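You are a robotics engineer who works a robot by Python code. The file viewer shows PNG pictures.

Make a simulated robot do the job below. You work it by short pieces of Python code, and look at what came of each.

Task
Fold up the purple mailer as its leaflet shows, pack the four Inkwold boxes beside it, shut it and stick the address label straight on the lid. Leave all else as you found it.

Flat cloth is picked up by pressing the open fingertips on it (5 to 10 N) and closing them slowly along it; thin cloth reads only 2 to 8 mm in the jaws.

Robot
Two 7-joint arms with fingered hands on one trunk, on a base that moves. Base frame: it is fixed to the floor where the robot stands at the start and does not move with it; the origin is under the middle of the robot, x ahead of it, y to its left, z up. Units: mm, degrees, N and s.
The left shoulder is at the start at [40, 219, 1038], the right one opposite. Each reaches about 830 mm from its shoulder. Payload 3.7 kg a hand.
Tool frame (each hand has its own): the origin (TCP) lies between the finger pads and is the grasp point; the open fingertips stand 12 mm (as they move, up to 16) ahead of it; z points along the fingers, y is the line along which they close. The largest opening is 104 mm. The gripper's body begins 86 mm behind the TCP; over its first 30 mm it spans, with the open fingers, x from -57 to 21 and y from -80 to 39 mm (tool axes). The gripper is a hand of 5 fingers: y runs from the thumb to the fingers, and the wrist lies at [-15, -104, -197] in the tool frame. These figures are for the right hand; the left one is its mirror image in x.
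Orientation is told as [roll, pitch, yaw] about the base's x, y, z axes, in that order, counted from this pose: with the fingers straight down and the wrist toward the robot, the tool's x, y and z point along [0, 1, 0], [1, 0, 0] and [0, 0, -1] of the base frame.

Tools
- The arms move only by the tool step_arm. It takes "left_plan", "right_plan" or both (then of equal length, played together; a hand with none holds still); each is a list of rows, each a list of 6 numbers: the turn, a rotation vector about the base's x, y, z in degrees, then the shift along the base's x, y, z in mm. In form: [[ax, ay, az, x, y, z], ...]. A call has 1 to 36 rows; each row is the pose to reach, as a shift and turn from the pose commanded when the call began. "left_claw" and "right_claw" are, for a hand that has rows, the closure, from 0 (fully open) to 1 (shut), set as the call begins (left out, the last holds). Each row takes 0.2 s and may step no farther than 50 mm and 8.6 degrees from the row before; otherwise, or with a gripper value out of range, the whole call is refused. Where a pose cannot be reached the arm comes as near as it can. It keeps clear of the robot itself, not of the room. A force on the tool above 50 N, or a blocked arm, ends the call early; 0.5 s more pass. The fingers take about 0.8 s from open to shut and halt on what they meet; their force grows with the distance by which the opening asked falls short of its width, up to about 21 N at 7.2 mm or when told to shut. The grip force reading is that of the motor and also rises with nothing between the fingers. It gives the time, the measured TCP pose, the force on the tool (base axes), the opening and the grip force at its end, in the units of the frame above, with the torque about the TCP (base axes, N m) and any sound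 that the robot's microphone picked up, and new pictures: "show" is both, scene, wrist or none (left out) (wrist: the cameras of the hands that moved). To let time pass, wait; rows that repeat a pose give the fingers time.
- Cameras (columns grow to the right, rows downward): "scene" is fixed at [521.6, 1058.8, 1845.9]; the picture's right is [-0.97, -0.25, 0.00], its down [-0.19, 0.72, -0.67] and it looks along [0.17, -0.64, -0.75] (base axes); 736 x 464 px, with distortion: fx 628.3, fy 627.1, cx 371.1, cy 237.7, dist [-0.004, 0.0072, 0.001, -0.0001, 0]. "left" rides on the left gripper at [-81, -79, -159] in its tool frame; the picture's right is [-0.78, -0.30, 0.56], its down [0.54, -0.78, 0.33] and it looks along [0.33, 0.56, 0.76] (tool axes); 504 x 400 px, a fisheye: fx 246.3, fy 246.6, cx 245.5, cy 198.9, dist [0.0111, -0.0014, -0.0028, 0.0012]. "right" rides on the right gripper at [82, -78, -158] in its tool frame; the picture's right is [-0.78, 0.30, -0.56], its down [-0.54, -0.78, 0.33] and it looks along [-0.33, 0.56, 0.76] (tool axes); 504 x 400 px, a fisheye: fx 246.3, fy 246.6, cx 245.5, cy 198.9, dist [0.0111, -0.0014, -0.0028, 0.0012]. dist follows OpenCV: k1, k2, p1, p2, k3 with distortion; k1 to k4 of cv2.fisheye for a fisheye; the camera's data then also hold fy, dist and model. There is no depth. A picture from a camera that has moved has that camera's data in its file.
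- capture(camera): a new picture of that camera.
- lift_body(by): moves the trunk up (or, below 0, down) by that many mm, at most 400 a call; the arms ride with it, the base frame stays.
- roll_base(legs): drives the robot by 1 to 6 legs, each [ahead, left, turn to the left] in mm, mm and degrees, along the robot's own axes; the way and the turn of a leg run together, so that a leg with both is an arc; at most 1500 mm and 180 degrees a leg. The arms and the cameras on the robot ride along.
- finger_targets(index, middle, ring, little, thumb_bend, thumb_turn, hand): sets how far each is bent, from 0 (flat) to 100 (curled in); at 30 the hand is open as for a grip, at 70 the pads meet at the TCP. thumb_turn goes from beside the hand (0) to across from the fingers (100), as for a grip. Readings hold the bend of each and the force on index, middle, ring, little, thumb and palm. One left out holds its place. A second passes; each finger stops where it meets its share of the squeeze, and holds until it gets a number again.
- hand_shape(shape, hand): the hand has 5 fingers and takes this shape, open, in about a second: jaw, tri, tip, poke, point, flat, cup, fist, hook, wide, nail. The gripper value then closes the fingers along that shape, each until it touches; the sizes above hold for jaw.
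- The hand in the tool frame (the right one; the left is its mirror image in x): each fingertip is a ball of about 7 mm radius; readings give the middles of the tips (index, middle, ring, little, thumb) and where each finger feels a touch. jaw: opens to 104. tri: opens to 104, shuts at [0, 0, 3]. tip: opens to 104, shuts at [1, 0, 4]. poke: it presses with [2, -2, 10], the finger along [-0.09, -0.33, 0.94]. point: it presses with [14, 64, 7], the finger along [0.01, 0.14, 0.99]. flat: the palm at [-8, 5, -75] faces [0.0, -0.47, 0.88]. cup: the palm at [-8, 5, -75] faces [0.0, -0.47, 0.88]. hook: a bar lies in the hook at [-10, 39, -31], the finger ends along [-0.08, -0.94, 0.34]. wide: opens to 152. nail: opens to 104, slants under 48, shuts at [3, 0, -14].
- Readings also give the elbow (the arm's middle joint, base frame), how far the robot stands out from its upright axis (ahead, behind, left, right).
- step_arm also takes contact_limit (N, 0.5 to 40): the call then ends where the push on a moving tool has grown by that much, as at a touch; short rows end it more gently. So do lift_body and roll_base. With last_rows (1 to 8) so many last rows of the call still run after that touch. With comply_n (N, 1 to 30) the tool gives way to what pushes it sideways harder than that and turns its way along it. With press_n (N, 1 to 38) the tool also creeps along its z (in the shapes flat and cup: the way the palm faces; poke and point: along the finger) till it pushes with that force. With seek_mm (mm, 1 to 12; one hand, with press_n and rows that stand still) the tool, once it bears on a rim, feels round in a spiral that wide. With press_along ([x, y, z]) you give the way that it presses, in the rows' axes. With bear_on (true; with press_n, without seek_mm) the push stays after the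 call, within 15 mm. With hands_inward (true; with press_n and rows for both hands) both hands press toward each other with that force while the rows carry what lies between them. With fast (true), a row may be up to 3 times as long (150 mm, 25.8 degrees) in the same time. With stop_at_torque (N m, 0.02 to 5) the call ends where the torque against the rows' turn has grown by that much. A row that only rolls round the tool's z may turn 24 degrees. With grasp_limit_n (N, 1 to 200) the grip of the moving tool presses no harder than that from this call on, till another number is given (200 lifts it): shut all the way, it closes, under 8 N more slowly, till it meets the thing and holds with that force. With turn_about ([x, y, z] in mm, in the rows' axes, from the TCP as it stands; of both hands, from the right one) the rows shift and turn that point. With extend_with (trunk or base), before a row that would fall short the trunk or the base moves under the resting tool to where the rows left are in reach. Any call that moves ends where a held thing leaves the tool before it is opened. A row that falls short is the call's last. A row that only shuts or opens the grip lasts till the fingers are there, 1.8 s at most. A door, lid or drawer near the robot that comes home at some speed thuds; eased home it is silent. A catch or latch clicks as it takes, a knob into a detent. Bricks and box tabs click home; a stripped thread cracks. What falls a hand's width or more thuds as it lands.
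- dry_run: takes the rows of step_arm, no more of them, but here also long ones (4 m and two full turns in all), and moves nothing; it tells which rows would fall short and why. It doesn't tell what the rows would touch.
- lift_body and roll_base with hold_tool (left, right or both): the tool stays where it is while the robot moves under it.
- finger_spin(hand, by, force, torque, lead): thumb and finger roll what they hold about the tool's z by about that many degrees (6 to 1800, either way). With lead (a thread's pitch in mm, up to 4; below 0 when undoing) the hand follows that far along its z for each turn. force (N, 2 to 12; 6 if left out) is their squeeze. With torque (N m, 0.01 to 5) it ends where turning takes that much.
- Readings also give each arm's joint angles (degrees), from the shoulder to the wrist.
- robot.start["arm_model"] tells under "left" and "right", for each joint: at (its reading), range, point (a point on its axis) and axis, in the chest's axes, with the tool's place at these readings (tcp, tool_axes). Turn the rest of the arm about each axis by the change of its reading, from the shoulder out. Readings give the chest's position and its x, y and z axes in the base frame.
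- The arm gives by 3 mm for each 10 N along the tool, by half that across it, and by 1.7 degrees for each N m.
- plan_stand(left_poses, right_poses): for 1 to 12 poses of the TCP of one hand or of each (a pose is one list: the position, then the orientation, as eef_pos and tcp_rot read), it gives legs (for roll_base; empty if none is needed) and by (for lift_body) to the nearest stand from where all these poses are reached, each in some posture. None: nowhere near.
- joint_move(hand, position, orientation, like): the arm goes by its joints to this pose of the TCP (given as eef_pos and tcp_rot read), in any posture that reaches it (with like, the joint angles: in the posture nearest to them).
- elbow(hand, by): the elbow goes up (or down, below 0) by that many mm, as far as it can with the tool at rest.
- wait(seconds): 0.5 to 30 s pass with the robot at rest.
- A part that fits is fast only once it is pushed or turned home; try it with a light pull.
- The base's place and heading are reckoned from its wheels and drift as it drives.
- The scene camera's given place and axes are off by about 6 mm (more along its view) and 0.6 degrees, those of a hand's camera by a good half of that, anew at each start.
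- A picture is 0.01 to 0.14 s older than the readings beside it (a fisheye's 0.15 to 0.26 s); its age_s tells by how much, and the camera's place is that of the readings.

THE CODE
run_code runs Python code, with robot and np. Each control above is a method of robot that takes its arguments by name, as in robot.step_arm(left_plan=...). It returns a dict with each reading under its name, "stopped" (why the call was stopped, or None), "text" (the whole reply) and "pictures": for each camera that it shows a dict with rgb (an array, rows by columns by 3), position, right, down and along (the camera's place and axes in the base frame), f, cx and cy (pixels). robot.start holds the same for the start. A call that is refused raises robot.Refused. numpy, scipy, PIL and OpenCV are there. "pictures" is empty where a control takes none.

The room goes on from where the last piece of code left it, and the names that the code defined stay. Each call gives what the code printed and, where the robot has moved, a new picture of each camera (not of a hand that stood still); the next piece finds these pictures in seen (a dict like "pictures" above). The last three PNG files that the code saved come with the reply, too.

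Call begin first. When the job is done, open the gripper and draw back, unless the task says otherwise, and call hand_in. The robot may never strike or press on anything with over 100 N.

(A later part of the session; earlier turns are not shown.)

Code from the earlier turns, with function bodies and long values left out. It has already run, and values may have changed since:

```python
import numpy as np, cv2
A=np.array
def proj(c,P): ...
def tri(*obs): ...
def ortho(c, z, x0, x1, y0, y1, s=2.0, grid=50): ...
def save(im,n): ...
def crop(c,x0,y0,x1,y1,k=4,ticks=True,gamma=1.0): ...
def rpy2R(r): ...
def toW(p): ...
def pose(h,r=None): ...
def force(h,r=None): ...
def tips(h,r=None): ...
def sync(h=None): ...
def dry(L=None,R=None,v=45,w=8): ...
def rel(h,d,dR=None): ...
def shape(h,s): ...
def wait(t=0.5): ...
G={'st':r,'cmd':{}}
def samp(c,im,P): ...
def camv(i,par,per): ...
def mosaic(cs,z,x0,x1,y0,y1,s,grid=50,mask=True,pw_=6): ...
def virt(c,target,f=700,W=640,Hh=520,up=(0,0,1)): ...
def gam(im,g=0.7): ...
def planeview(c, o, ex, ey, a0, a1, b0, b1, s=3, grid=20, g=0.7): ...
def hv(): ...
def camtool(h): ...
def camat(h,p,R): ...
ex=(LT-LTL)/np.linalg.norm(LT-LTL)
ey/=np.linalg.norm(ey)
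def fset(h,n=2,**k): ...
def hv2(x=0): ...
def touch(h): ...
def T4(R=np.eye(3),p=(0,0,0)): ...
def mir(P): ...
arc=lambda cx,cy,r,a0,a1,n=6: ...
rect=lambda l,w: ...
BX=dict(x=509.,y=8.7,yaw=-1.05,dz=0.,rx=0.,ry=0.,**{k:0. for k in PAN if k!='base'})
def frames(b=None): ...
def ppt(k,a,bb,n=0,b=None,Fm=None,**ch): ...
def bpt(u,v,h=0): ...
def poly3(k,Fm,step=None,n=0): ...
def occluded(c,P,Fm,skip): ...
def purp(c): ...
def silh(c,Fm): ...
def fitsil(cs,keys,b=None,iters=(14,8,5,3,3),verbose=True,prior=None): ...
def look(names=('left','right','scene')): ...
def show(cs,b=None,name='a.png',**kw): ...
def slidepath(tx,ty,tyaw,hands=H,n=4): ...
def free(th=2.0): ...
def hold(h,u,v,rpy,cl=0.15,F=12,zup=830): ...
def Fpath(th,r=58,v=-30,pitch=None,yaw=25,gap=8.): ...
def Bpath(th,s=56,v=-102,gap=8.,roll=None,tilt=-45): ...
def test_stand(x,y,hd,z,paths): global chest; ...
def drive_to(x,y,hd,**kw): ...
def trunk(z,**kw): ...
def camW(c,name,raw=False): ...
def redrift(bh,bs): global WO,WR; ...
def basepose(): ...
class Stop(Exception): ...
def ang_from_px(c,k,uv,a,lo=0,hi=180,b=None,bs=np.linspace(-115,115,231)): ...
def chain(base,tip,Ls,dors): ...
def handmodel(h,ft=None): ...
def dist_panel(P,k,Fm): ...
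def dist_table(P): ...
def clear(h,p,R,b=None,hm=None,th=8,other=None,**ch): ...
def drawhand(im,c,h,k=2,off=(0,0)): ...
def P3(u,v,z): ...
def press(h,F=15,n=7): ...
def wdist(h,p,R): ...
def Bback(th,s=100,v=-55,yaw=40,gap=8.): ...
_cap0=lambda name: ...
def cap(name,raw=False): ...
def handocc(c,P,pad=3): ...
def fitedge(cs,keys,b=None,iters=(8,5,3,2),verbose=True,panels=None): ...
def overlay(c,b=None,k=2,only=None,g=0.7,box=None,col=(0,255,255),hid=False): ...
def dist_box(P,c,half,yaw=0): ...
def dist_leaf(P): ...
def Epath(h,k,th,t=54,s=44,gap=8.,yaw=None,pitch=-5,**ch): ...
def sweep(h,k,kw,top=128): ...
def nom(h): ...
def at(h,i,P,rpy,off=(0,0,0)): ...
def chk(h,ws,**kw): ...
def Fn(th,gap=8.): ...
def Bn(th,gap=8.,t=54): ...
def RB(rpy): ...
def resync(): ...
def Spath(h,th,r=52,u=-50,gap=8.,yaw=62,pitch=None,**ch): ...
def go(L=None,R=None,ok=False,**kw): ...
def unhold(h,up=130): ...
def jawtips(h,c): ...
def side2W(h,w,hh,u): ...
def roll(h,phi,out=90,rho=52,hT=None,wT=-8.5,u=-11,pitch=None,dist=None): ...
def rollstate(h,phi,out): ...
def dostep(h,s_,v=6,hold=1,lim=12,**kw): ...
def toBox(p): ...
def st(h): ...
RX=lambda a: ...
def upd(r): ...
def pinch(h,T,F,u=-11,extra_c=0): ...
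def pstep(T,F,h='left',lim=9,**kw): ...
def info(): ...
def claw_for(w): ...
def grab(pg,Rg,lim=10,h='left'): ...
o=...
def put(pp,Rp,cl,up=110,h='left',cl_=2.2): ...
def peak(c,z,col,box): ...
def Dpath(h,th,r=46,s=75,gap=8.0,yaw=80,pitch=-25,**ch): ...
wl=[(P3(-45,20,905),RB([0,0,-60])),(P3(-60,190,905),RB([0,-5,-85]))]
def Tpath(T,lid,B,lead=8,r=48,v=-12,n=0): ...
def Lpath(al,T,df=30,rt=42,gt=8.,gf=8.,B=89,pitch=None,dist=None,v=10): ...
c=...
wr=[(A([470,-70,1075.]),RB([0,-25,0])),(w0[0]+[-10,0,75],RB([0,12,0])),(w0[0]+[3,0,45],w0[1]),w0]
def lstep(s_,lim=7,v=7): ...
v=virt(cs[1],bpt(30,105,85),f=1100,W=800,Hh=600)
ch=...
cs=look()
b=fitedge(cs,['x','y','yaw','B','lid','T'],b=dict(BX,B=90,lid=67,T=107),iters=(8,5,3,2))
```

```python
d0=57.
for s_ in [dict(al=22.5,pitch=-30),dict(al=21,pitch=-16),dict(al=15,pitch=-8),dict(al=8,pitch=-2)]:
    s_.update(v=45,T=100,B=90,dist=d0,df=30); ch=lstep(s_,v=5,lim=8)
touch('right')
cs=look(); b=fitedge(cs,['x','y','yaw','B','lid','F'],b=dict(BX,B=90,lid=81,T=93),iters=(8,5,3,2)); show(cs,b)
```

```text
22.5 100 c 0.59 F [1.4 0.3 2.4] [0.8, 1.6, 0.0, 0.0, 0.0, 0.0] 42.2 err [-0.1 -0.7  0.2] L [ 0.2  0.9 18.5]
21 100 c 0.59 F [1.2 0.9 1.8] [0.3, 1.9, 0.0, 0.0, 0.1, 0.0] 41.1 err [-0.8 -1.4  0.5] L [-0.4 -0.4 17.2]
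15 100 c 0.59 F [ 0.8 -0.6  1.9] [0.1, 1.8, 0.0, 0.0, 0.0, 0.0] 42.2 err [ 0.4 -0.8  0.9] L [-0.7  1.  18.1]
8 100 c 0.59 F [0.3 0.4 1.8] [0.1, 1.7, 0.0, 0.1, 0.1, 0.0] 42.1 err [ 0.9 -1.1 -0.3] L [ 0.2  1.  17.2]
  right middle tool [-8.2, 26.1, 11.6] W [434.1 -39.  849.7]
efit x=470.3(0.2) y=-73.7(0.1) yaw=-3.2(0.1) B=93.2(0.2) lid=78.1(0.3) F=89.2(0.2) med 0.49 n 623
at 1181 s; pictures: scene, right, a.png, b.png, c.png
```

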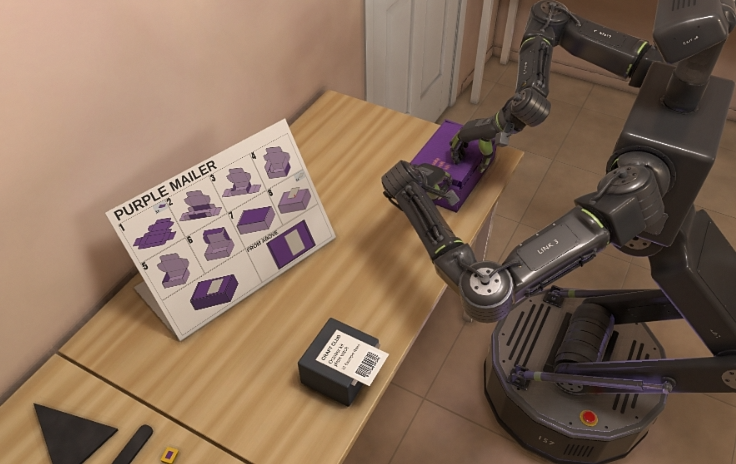

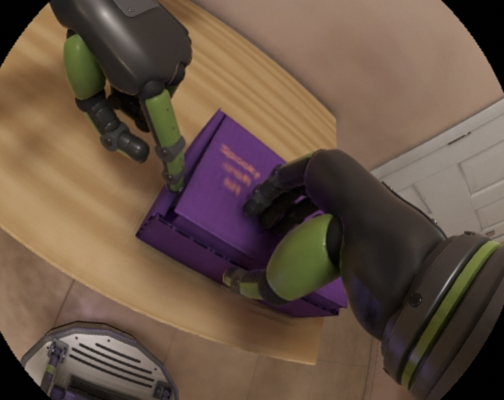

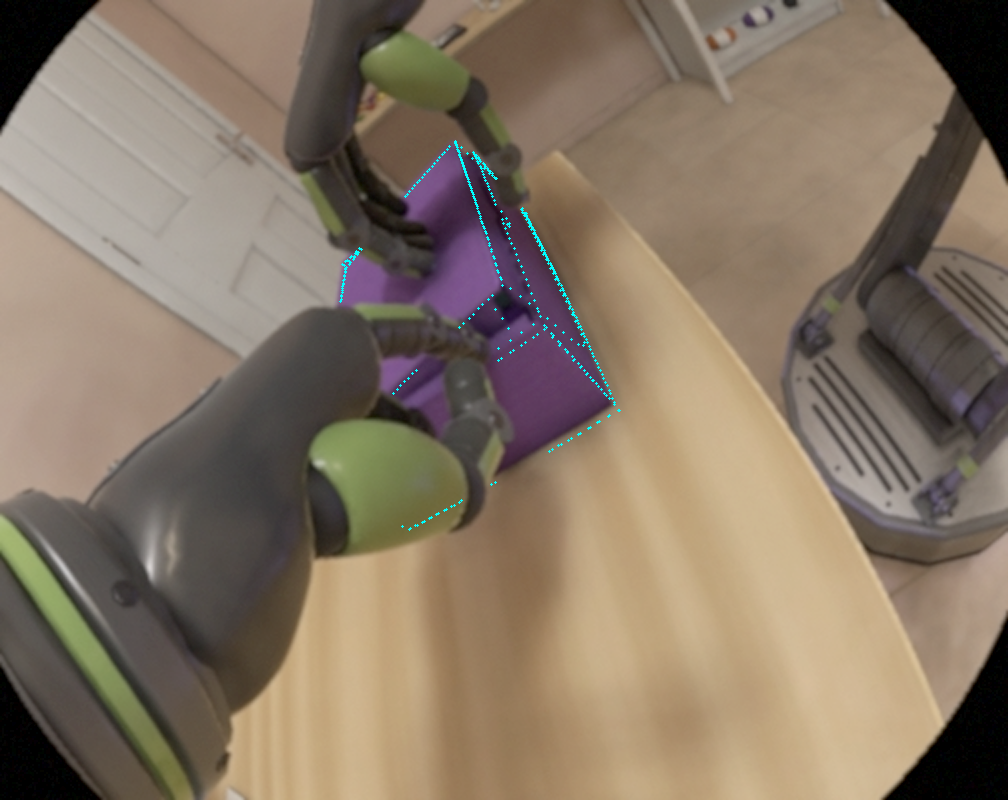

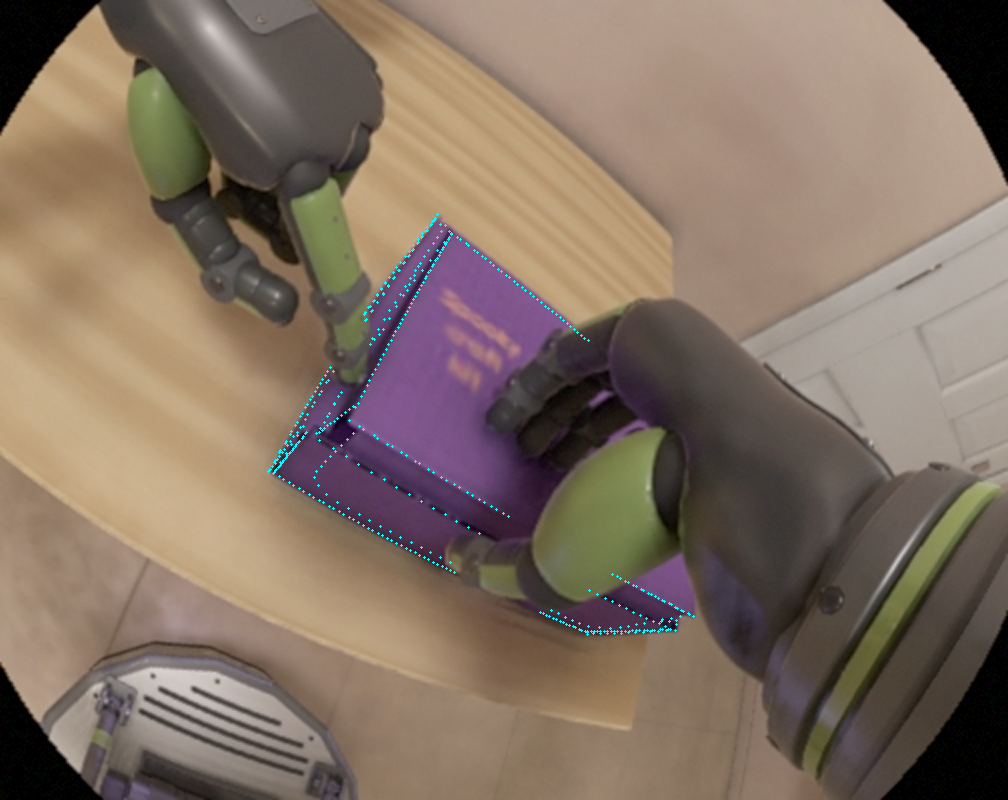

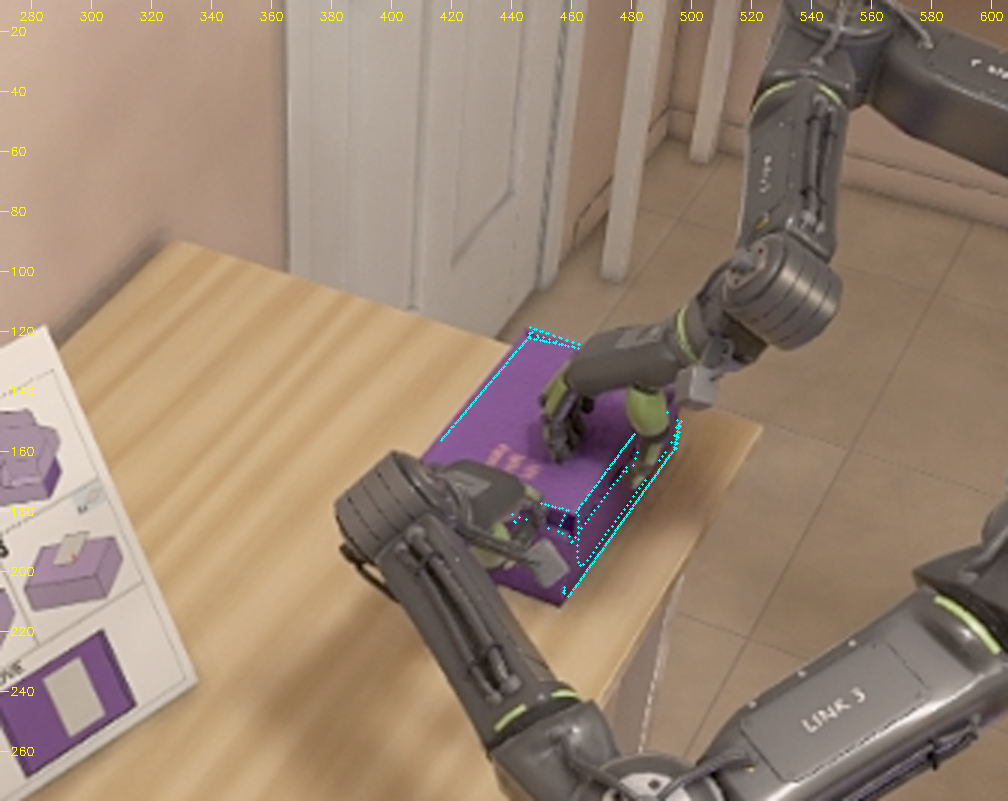

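```python
unhold('left',40)
go(L=[rel('left',[0,30,40])],v=15,quiet=True)
for al in (4.5,2,0.5,-1,-2):
    s_=dict(al=al,pitch=0,v=45,T=92,B=91,dist=d0,df=30); ch=lstep(s_,v=3,lim=9); print(toBox(tips('right')[1]).round(1))
    if force('right')[2]>5: break
touch('right')
cs=look(); b=fitedge(cs,['x','y','yaw','B','lid','F'],b=dict(BX,B=91,lid=89,T=90),iters=(8,5,3,2)); show(cs,b)
```

```text
4.5 92 c 0.59 F [0.5 0.7 1. ] [0.1, 1.3, 0.0, 0.0, 0.1, 0.0] 42.5 err [ 0.8 -2.5  1.3] L [-0.4 -0.3 -0.4]
[-39.5  32.   89.9]
2 92 c 0.59 F [-1.  -0.3  2.8] [2.0, 0.4, 0.0, 0.0, 0.0, 0.0] 42.1 err [ 0.8 -2.2 -1.2] L [-0.4  0.1 -0.9]
[-40.6  32.1  82.7]
0.5 92 c 0.59 F [ 1.2 -0.   2.8] [2.3, 0.1, 0.1, 0.1, 0.0, 0.1] 41.9 err [-0.7 -0.9  0.2] L [ 0.1 -0.4 -0.5]
[-42.4  33.4  81. ]
-1 92 c 0.59 F [0.5 0.3 3.5] [2.8, 0.1, 0.0, 0.1, 0.0, 0.0] 41.6 err [ 2.7 -1.7  0.8] L [ 0.4 -0.5  0.5]
[-39.2  32.8  78.6]
-2 92 c 0.59 F [ 0.4 -0.3  8.2] [7.1, 1.5, 0.0, 0.0, 0.0, 0.0] 42.0 err [ 2.5 -1.3  2.3] L [ 0.2 -1.   0.3]
[-39.5  33.   78.3]
  right index tool [10.2, 29.4, 11.6] W [436.1 -20.8 832.7]
  right middle tool [-7.6, 26.8, 12.1] W [432.5 -38.4 832. ]
efit x=466.4(0.2) y=-73.1(0.1) yaw=-4.6(0.1) B=91.2(0.3) lid=92.3(0.9) F=90.0(0.3) med 0.48 n 523
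at 1189 s; pictures: scene, right, left, a.png, b.png, c.png
```

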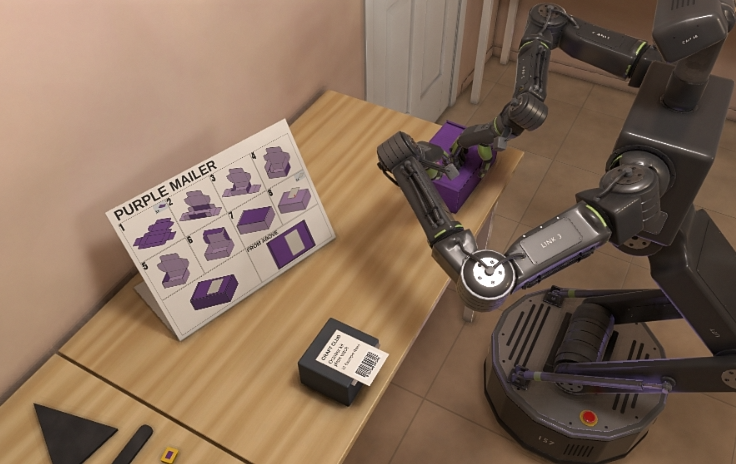

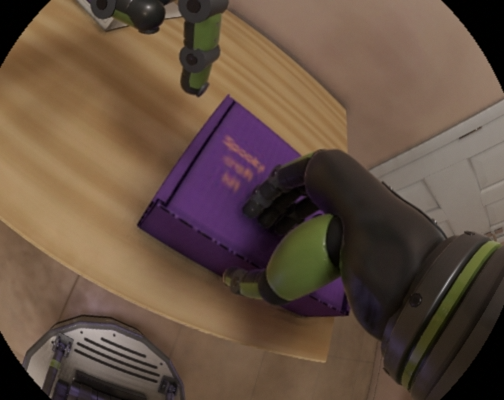

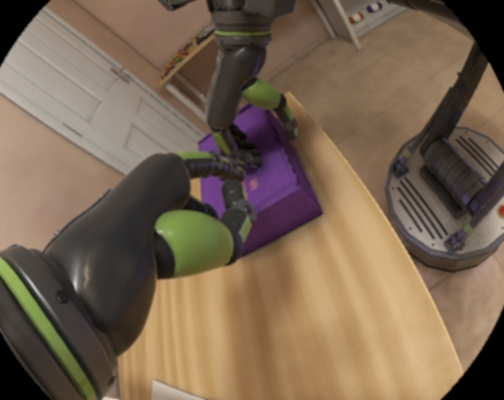

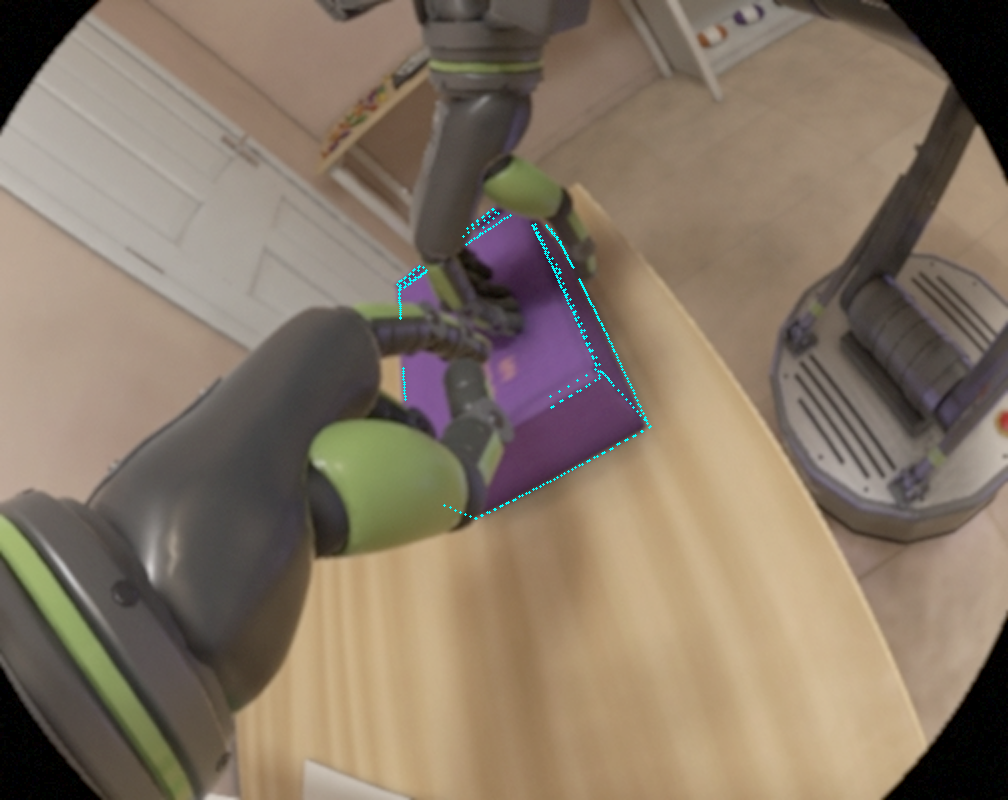

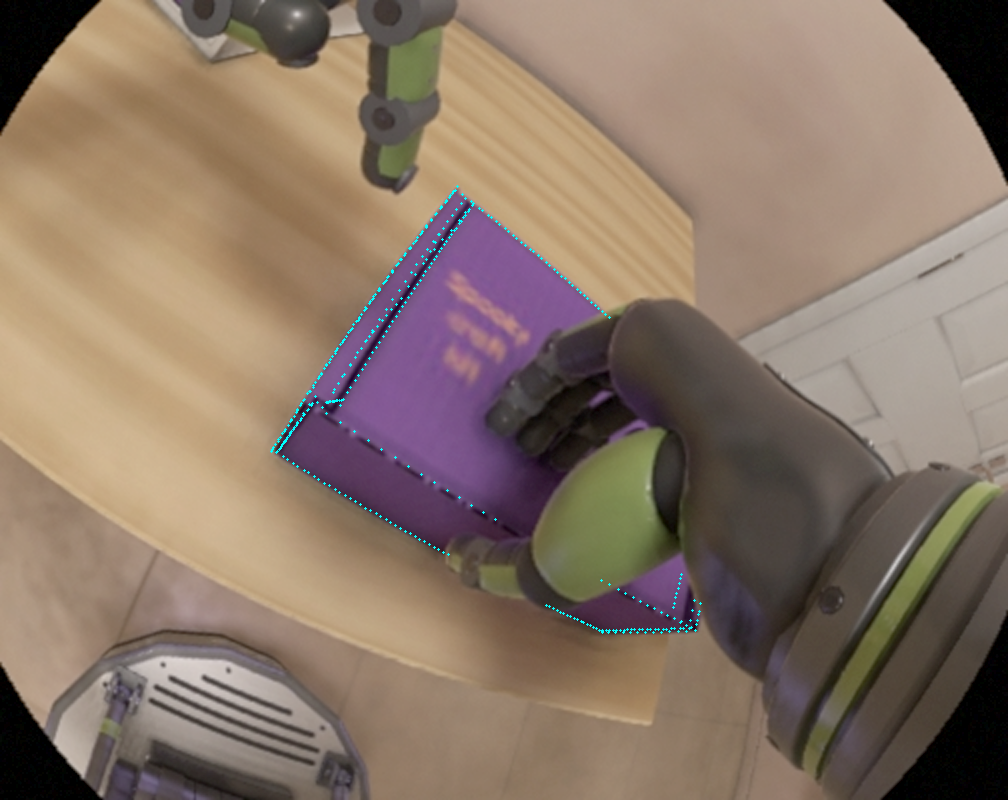

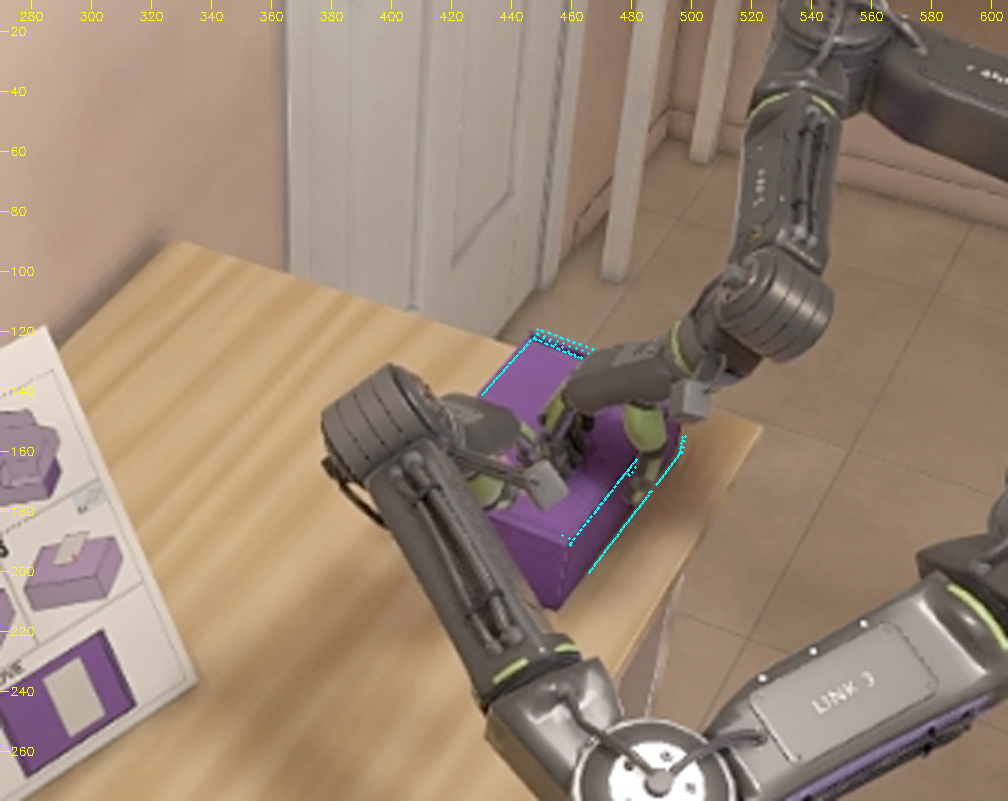

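```python
BX.update({k:b[k] for k in ['x','y','yaw','B','F']}); BX.update(lid=90,T=90)
p0=pose('right')[0]
for dz in (2,4,7,12):
    r=go(R=[(p0+[0,0,dz],None)],v=3,hold=1,quiet=True,ok=True); print(dz,force('right'),r['right_finger forces'])
sync('right')
go(R=[(p0+[-50,-20,70],RB([0,-15,0]))],v=18,w=4,ok=True)
go(L=[(A([440,190,890.]),RB([0,-20,-90]))],v=20,w=4,quiet=True)
wait(3)
cs=look(); b=fitedge(cs,['x','y','yaw','B','lid','F'],iters=(8,5,3,2)); show(cs,b)
```

```text
2 [ 0.2 -0.8  1.1] [0.1, 0.1, 0.0, 0.0, 0.0, 0.1]
4 [-0.4 -1.  -0.6] [0.0, 0.0, 0.0, 0.0, 0.0, 0.1]
7 [-0.  -0.3  0.5] [0.0, 0.1, 0.0, 0.0, 0.0, 0.1]
12 [-0.7  0.2  0. ] [0.1, 0.0, 0.1, 0.1, 0.2, 0.0]
R p [356.5 -49.2 912.5] rpy [ -0.4 -15.2  -4. ] F [ 0.8  0.2 -0.2] err [ 0.4  0.2 -1.5] w 42.1 ff [0.0, 0.1, 0.1, 0.0, 0.1, 0.0]
efit x=468.8(0.2) y=-72.6(0.2) yaw=-4.1(0.1) B=91.9(0.3) lid=89.6(0.6) F=90.0(0.3) med 0.45 n 699
at 1198 s; pictures: scene, right, left, a.png, b.png, c.png
```

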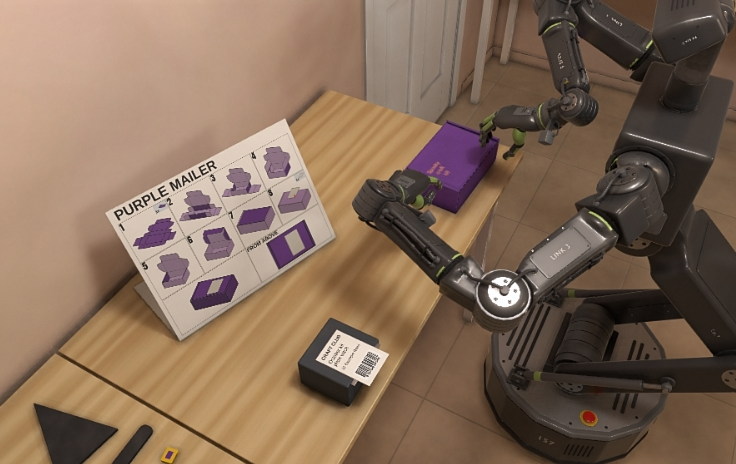

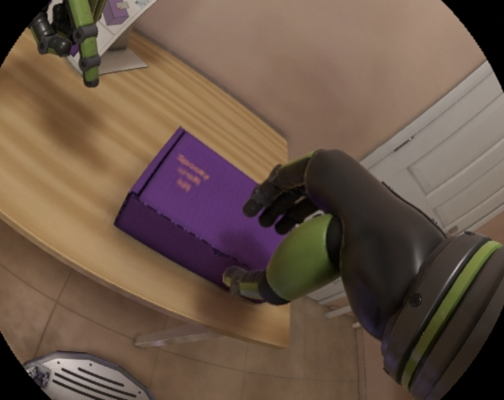

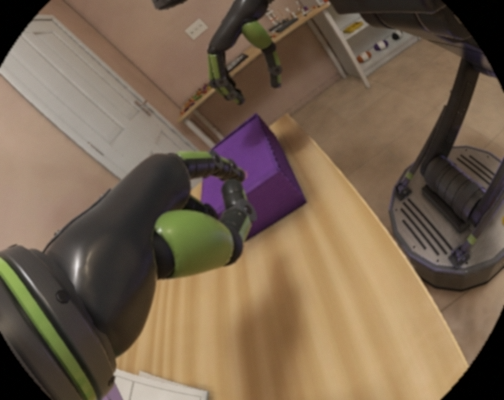

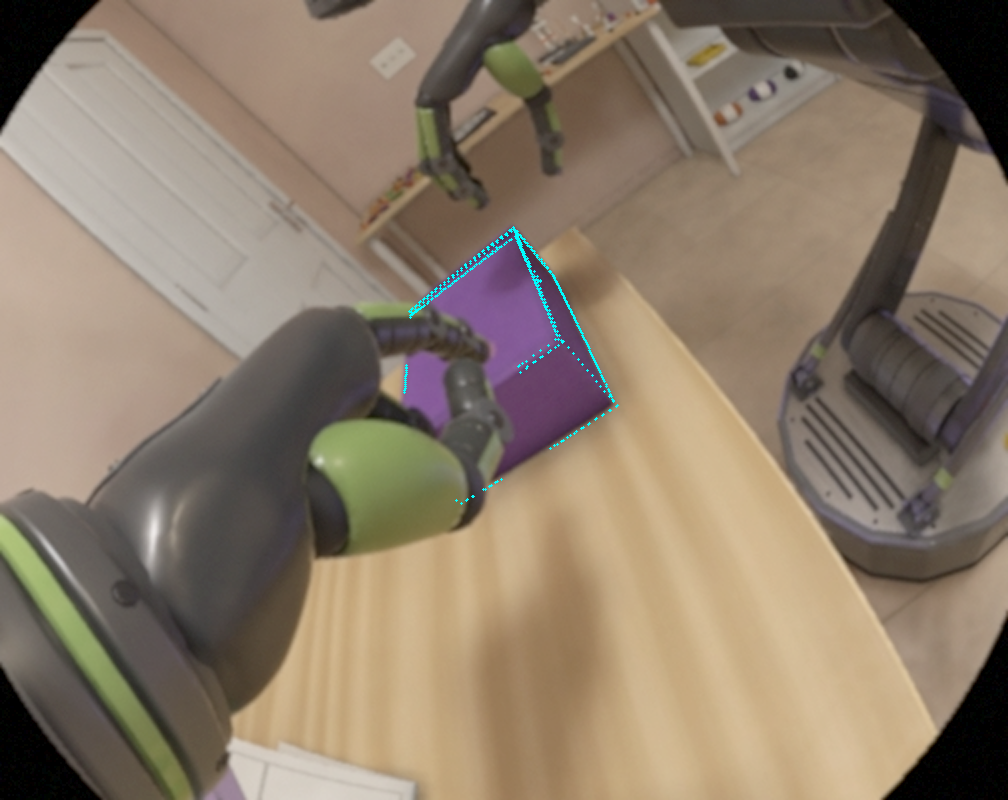

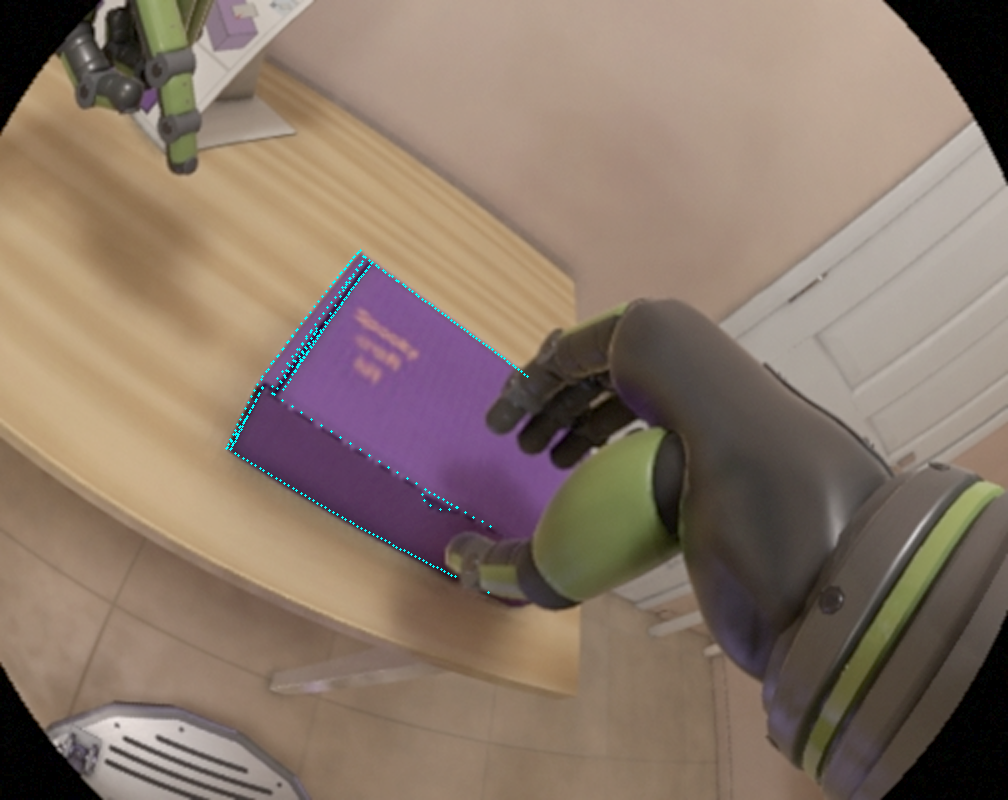

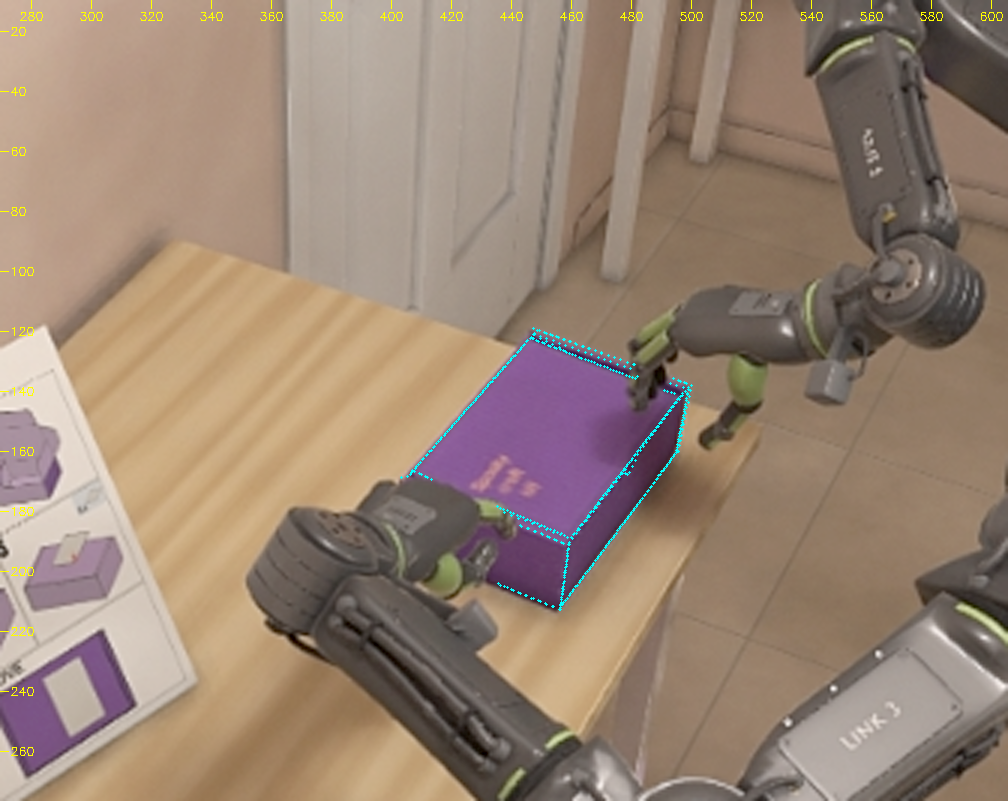

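```python
BX.update({k:b[k] for k in ['x','y','yaw','B','F']}); BX.update(lid=181.3-b['B'],T=90)
wr=[(A([360,-300,950.]),rpy2R([0,0,45]))]; chk('right',wr); go(R=wr,v=30,w=6,quiet=True)
shape('left','jaw')
wl=[(A([470,300,930.]),rpy2R([0,-15,-40])),(A([560,440,900.]),rpy2R([0,-25,0]))]
chk('left',wl); go(L=wl,v=30,w=6,lc=0.1,hold=2); print(G['st']['left_joint angles'])
wait(0.5)
def avgcap(n,k=5):
    ims=[cap(n) for i in range(k)]; c=dict(ims[0]); c['rgb']=np.mean([i['rgb'].astype(float) for i in ims],0).astype(np.uint8); return c
c=avgcap('left')
o=A([617,260,769.]); ex=A([757,655,769.])-o; ex/=np.linalg.norm(ex); ey=A([761,208,1024.])-o; ey-=ex*(ey@ex); ey/=np.linalg.norm(ey)
save(planeview(c,o,-ex,ey,-260,10,-10,220,s=4,grid=20),'a.png')
```

```text
right clear: {}
   wrist dist 217 291
Traceback (most recent call last):
  File "code188", line 2, in <module>
    wr=[(A([360,-300,950.]),rpy2R([0,0,45]))]; chk('right',wr); go(R=wr,v=30,w=6,quiet=True)
                                               ~~~^^^^^^^^^^^^
  File "code67", line 5, in chk
    if min(d)<236 or max(d)>598: raise Stop('reach')
                                 ^^^^^^^^^^^^^^^^^^^
Stop: reach
at 1198 s; pictures: none, as the robot has not moved
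```

```python
wr=[(A([410,-120,940.]),rpy2R([0,0,20])),(A([400,-330,950.]),rpy2R([0,0,55]))]; chk('right',wr); go(R=wr,v=30,w=6,quiet=True)
shape('left','jaw')
wl=[(A([480,300,930.]),rpy2R([0,-15,-40])),(A([570,440,900.]),rpy2R([0,-25,0]))]
chk('left',wl); go(L=wl,v=30,w=6,lc=0.1,hold=2); print(G['st']['left_joint angles'])
wait(0.5)
def avgcap(n,k=5):
    ims=[cap(n) for i in range(k)]; c=dict(ims[0]); c['rgb']=np.mean([i['rgb'].astype(float) for i in ims],0).astype(np.uint8); return c
c=avgcap('left')
o=A([617,260,769.]); ex=A([757,655,769.])-o; ex/=np.linalg.norm(ex); ey=A([761,208,1024.])-o; ey-=ex*(ey@ex); ey/=np.linalg.norm(ey)
save(planeview(c,o,-ex,ey,-260,10,-10,220,s=4,grid=20),'a.png')
```

```text
right clear: {}
   wrist dist 281 354
left clear: {}
   wrist dist 418 462
L p [570.  436.8 896.4] rpy [  0.1 -24.8  -0.2] F [-0.7  0.2  0.2] err [-0.  -3.2 -3.6] w 96.2 ff [0.0, 0.1, 0.0, 0.0, 0.0, 0.0]
[50.0, 84.9, -51.5, 90.4, 76.0, -27.3, 12.1]
at 1207 s; pictures: scene, right, left, a.png
```

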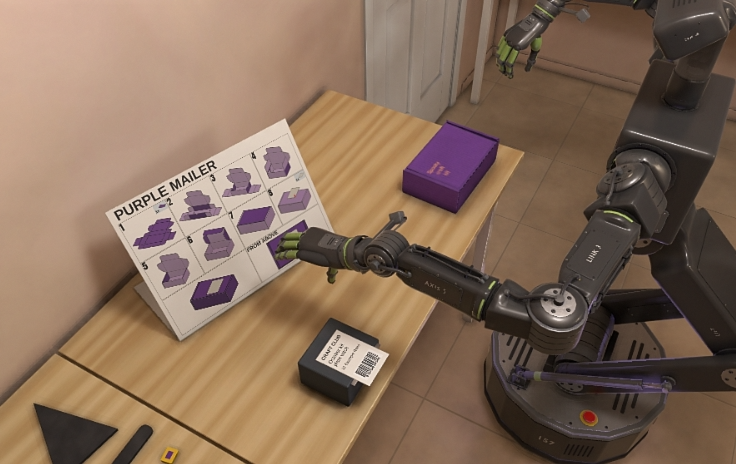

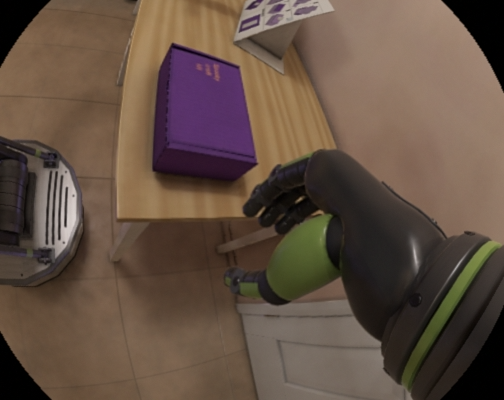

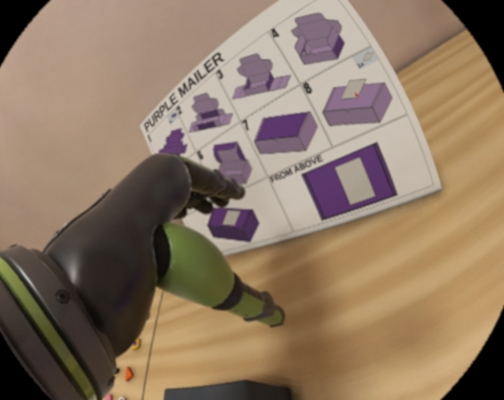

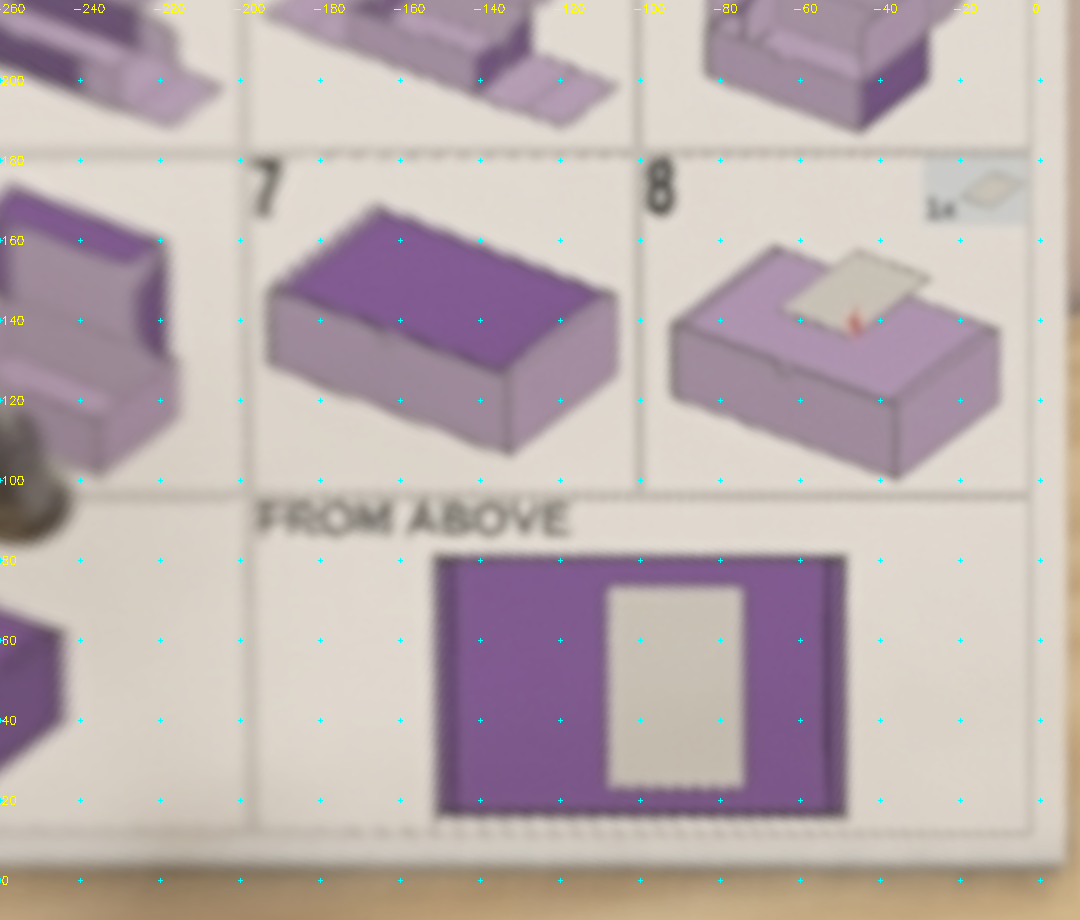

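```python
wl=[(A([430,400,930.]),rpy2R([0,-20,20])),(A([330,400,880.]),rpy2R([0,-45,45]))]
chk('left',wl); print(dry(L=wl)['text'][:80])
go(L=wl,v=25,w=6,hold=2); print(G['st']['left_joint angles'],toW(G['st']['left_elbow'])); wait(0.5)
cA=avgcap('left')
v=virt(cA,A([400,565,835.]),f=1100,W=900,Hh=600); save(crop(v,0,0,900,600,k=1,ticks=False,gamma=0.7),'a.png')
```

```text
left clear: {}
   wrist dist 198 439
Traceback (most recent call last):
  File "code190", line 2, in <module>
    chk('left',wl); print(dry(L=wl)['text'][:80])
    ~~~^^^^^^^^^^^
  File "code67", line 5, in chk
    if min(d)<236 or max(d)>598: raise Stop('reach')
                                 ^^^^^^^^^^^^^^^^^^^
Stop: reach
at 1207 s; pictures: none, as the robot has not moved
```

```python
wl=[(A([480,330,950.]),rpy2R([0,-25,0]))]
chk('left',wl); go(L=wl,v=25,w=6,quiet=True)
drive_to(-150,160,-1.0)
wl=[(A([330,440,900.]),rpy2R([0,-45,35]))]
chk('left',wl); print(dry(L=wl)['text'][:80])
go(L=wl,v=25,w=6,hold=2); print(G['st']['left_joint angles'],toW(G['st']['left_elbow'])); wait(0.5)
cA=avgcap('left')
v=virt(cA,A([400,565,835.]),f=1100,W=900,Hh=600); save(crop(v,0,0,900,600,k=1,ticks=False,gamma=0.7),'a.png')
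```

```text
left clear: {}
   wrist dist 320 442
base [-154.4  168.2   -1.3]
left clear: {}
   wrist dist 254 297
every row is in reach
left fingertips at the last pose, as now bent (base frame): [[656.0, 367.0, 934.0], [650.0, 383.0, 936.0], [642.0, 397.0, 939.0], [624.0, 407.0, 950.0], [582.0, 344.0, 859.0]]
every row is in reach
left fingertips at the last pose, as now bent (base frame)
L p [328.3 439.9 900.5] rpy [  0.1 -44.9  35. ] F [-0.1  0.4 -1.1] err [-1.7 -0.1  0.5] w 96.2 ff [0.1, 0.0, 0.0, 0.0, 0.0, 0.0]
[52.5, 51.8, -70.8, 134.1, -18.4, -114.1, 85.7] [ 69.  611.6 938.2]
at 1215 s; pictures: scene, right, left, a.png
```

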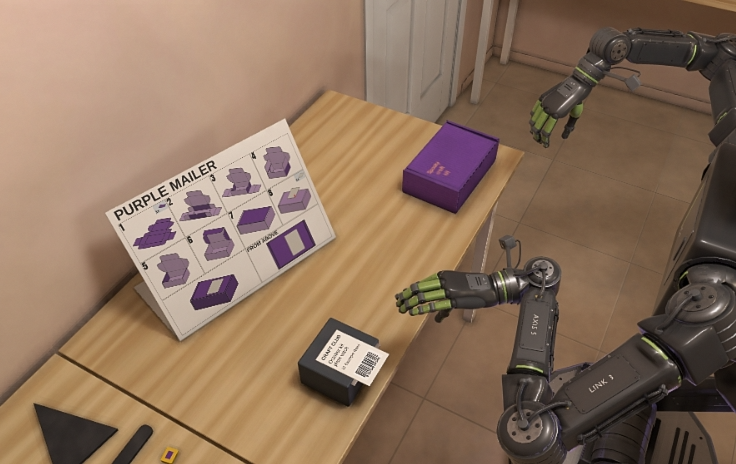

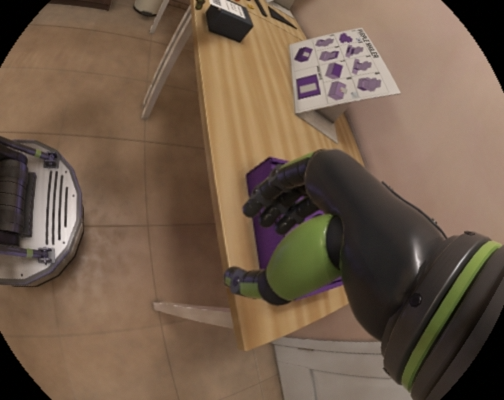

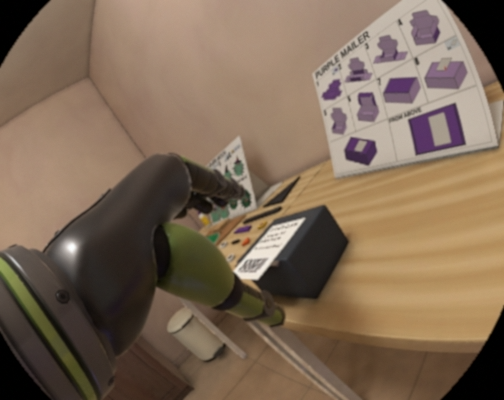

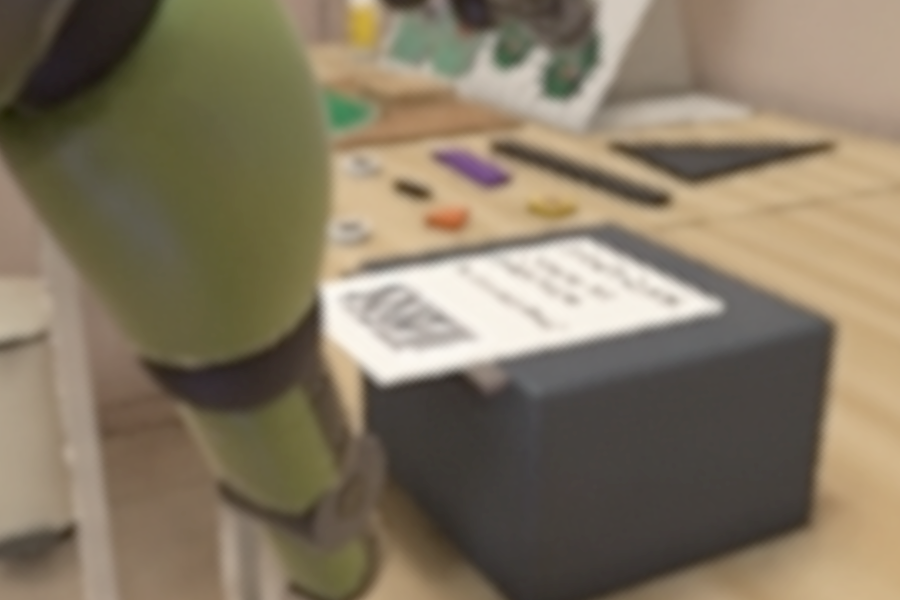

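```python
wl=[(A([330,520,940.]),rpy2R([0,-35,10])),(A([400,640,925.]),rpy2R([0,-15,0]))]
chk('left',wl); print(dry(L=wl)['text'][:30])
go(L=wl,v=25,w=6,hold=2); print(G['st']['left_joint angles'],toW(G['st']['left_elbow'])); wait(0.5)
cB=avgcap('left')
wl=[(A([310,640,900.]),rpy2R([0,-50,0])),(A([300,630,850.]),rpy2R([0,-70,0]))]
chk('left',wl); print(dry(L=wl)['text'][:30])
go(L=wl,v=25,w=6,hold=2); print(G['st']['left_joint angles'],toW(G['st']['left_elbow'])); wait(0.5)
cC=avgcap('left')
save(ortho(cB,840,320,500,490,650,s=5,grid=20),'a.png')
v=virt(cC,A([390,565,835.]),f=1300,W=900,Hh=600); save(crop(v,0,0,900,600,k=1,ticks=False,gamma=0.7),'b.png')
```

```text
left clear: {}
   wrist dist 252 452
every row is in reach
left fingertips at the last pose, as now bent (base frame): [[778.0, 520.0, 934.0], [784.0, 536.0, 935.0], [787.0, 551.0, 939.0], [785.0, 568.0, 955.0], [678.0, 549.0, 908.0]]
every row is in reach
left fin
L p [399.6 640.4 926.6] rpy [ -0.2 -15.1   0.2] F [-0.  -0.3  0.5] err [-0.4  0.4  1.6] w 96.2 ff [0.0, 0.0, 0.0, 0.0, 0.0, 0.0]
[59.2, 81.2, -49.6, 92.2, 74.8, -48.9, 14.0] [ -40.7  688.7 1036.5]
left clear: {}
   wrist dist 360 423
every row is in reach
left fingertips at the last pose, as now bent (base frame): [[650.0, 539.0, 897.0], [654.0, 555.0, 900.0], [654.0, 572.0, 902.0], [641.0, 591.0, 906.0], [614.0, 553.0, 798.0]]
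every row is in reach
left fin
L p [298.6 630.3 850.5] rpy [  0.2 -70.   -0.6] F [0.4 0.8 0.4] err [-1.4  0.3  0.5] w 96.2 ff [0.0, 0.1, 0.0, 0.0, 0.0, 0.0]
[-10.5, 14.0, 44.1, 104.2, 115.6, -35.5, -87.0] [-147.6  469.5  760.3]
at 1224 s; pictures: scene, left, a.png, b.png
```

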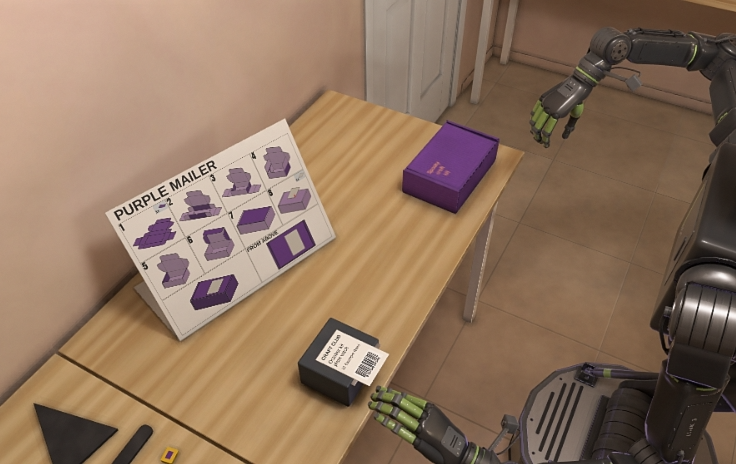

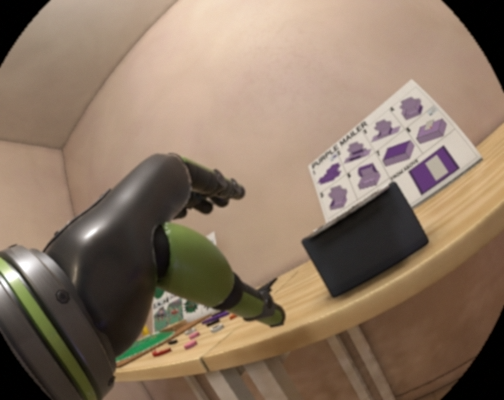

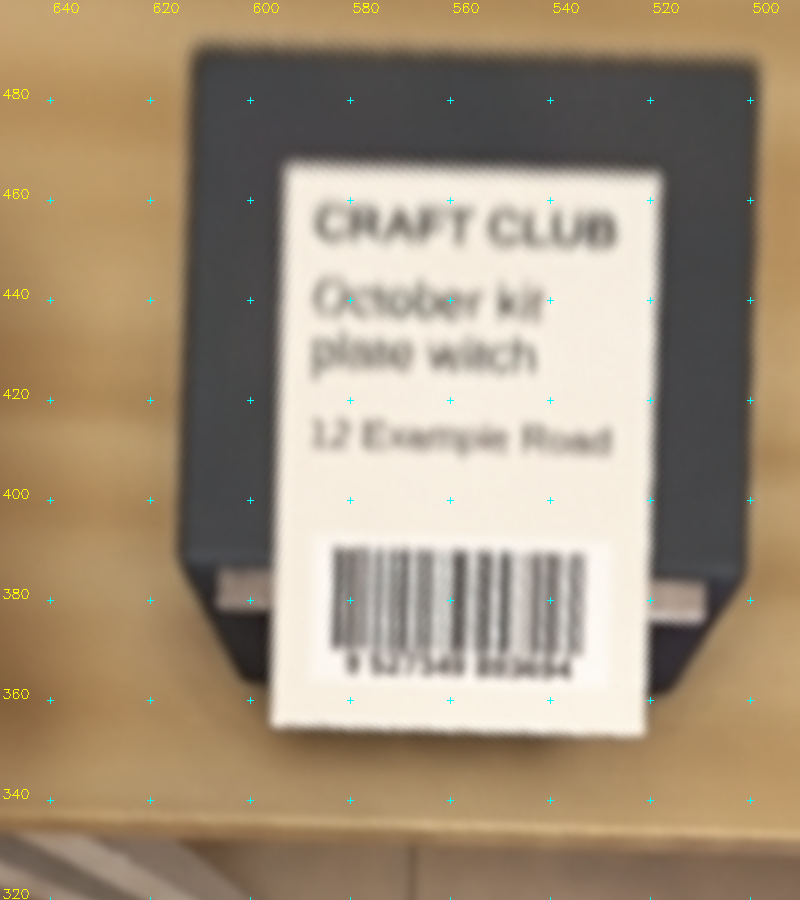

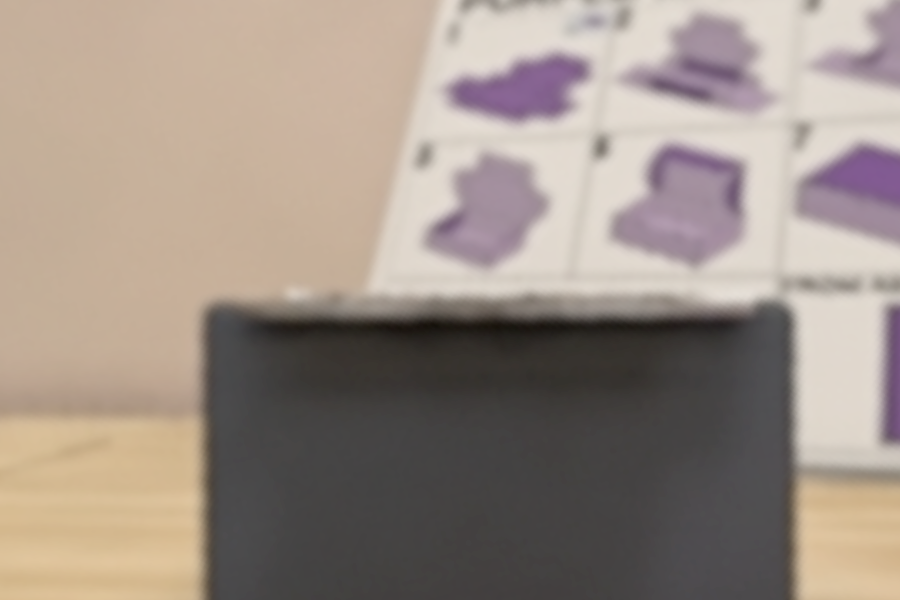

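```python
vA=virt(cA,A([400,565,835.]),f=1100,W=900,Hh=600)
oB=lambda px,py: proj(cB,A([[500-py/5,650-px/5,840.]]))[0]
for nm,pb,pa in [('farL',(285,161),(590,235)),('farR',(662,173),(727,307)),('nearR',(646,737),(383,387))]:
    print(nm,tri((cB,oB(*pb)),(vA,pa)))
vC=virt(cC,A([390,565,835.]),f=1300,W=900,Hh=600)
print(tri((cB,oB(271,727)),(vC,(287,291))))
print(cC['position'] if 'position' in cC else cC.keys())
shape('left','tri'); go(L=[rel('left',[0,0,0])],lc=0.72,hold=5,quiet=True); nom('left'); print(G['st']['left_gripper_width'])
```

```text
farL (array([472.4, 593.1, 836.7]), [1.5, 1.5])
farR (array([469.3, 516.5, 835.7]), [0.4, 0.4])
nearR (array([354.5, 519.6, 834.1]), [0.2, 0.2])
(array([355.9, 594.1, 836.7]), [2.3, 2.3])
[131.3 552.5 833.9]
left tips [[-8.9, 22.6, 4.4], [9.3, 22.0, 4.0], [25.5, -6.9, -54.4], [37.8, -8.4, -60.8], [-0.3, -22.1, 2.2]]
27.5
at 1227 s; pictures: scene, left
```

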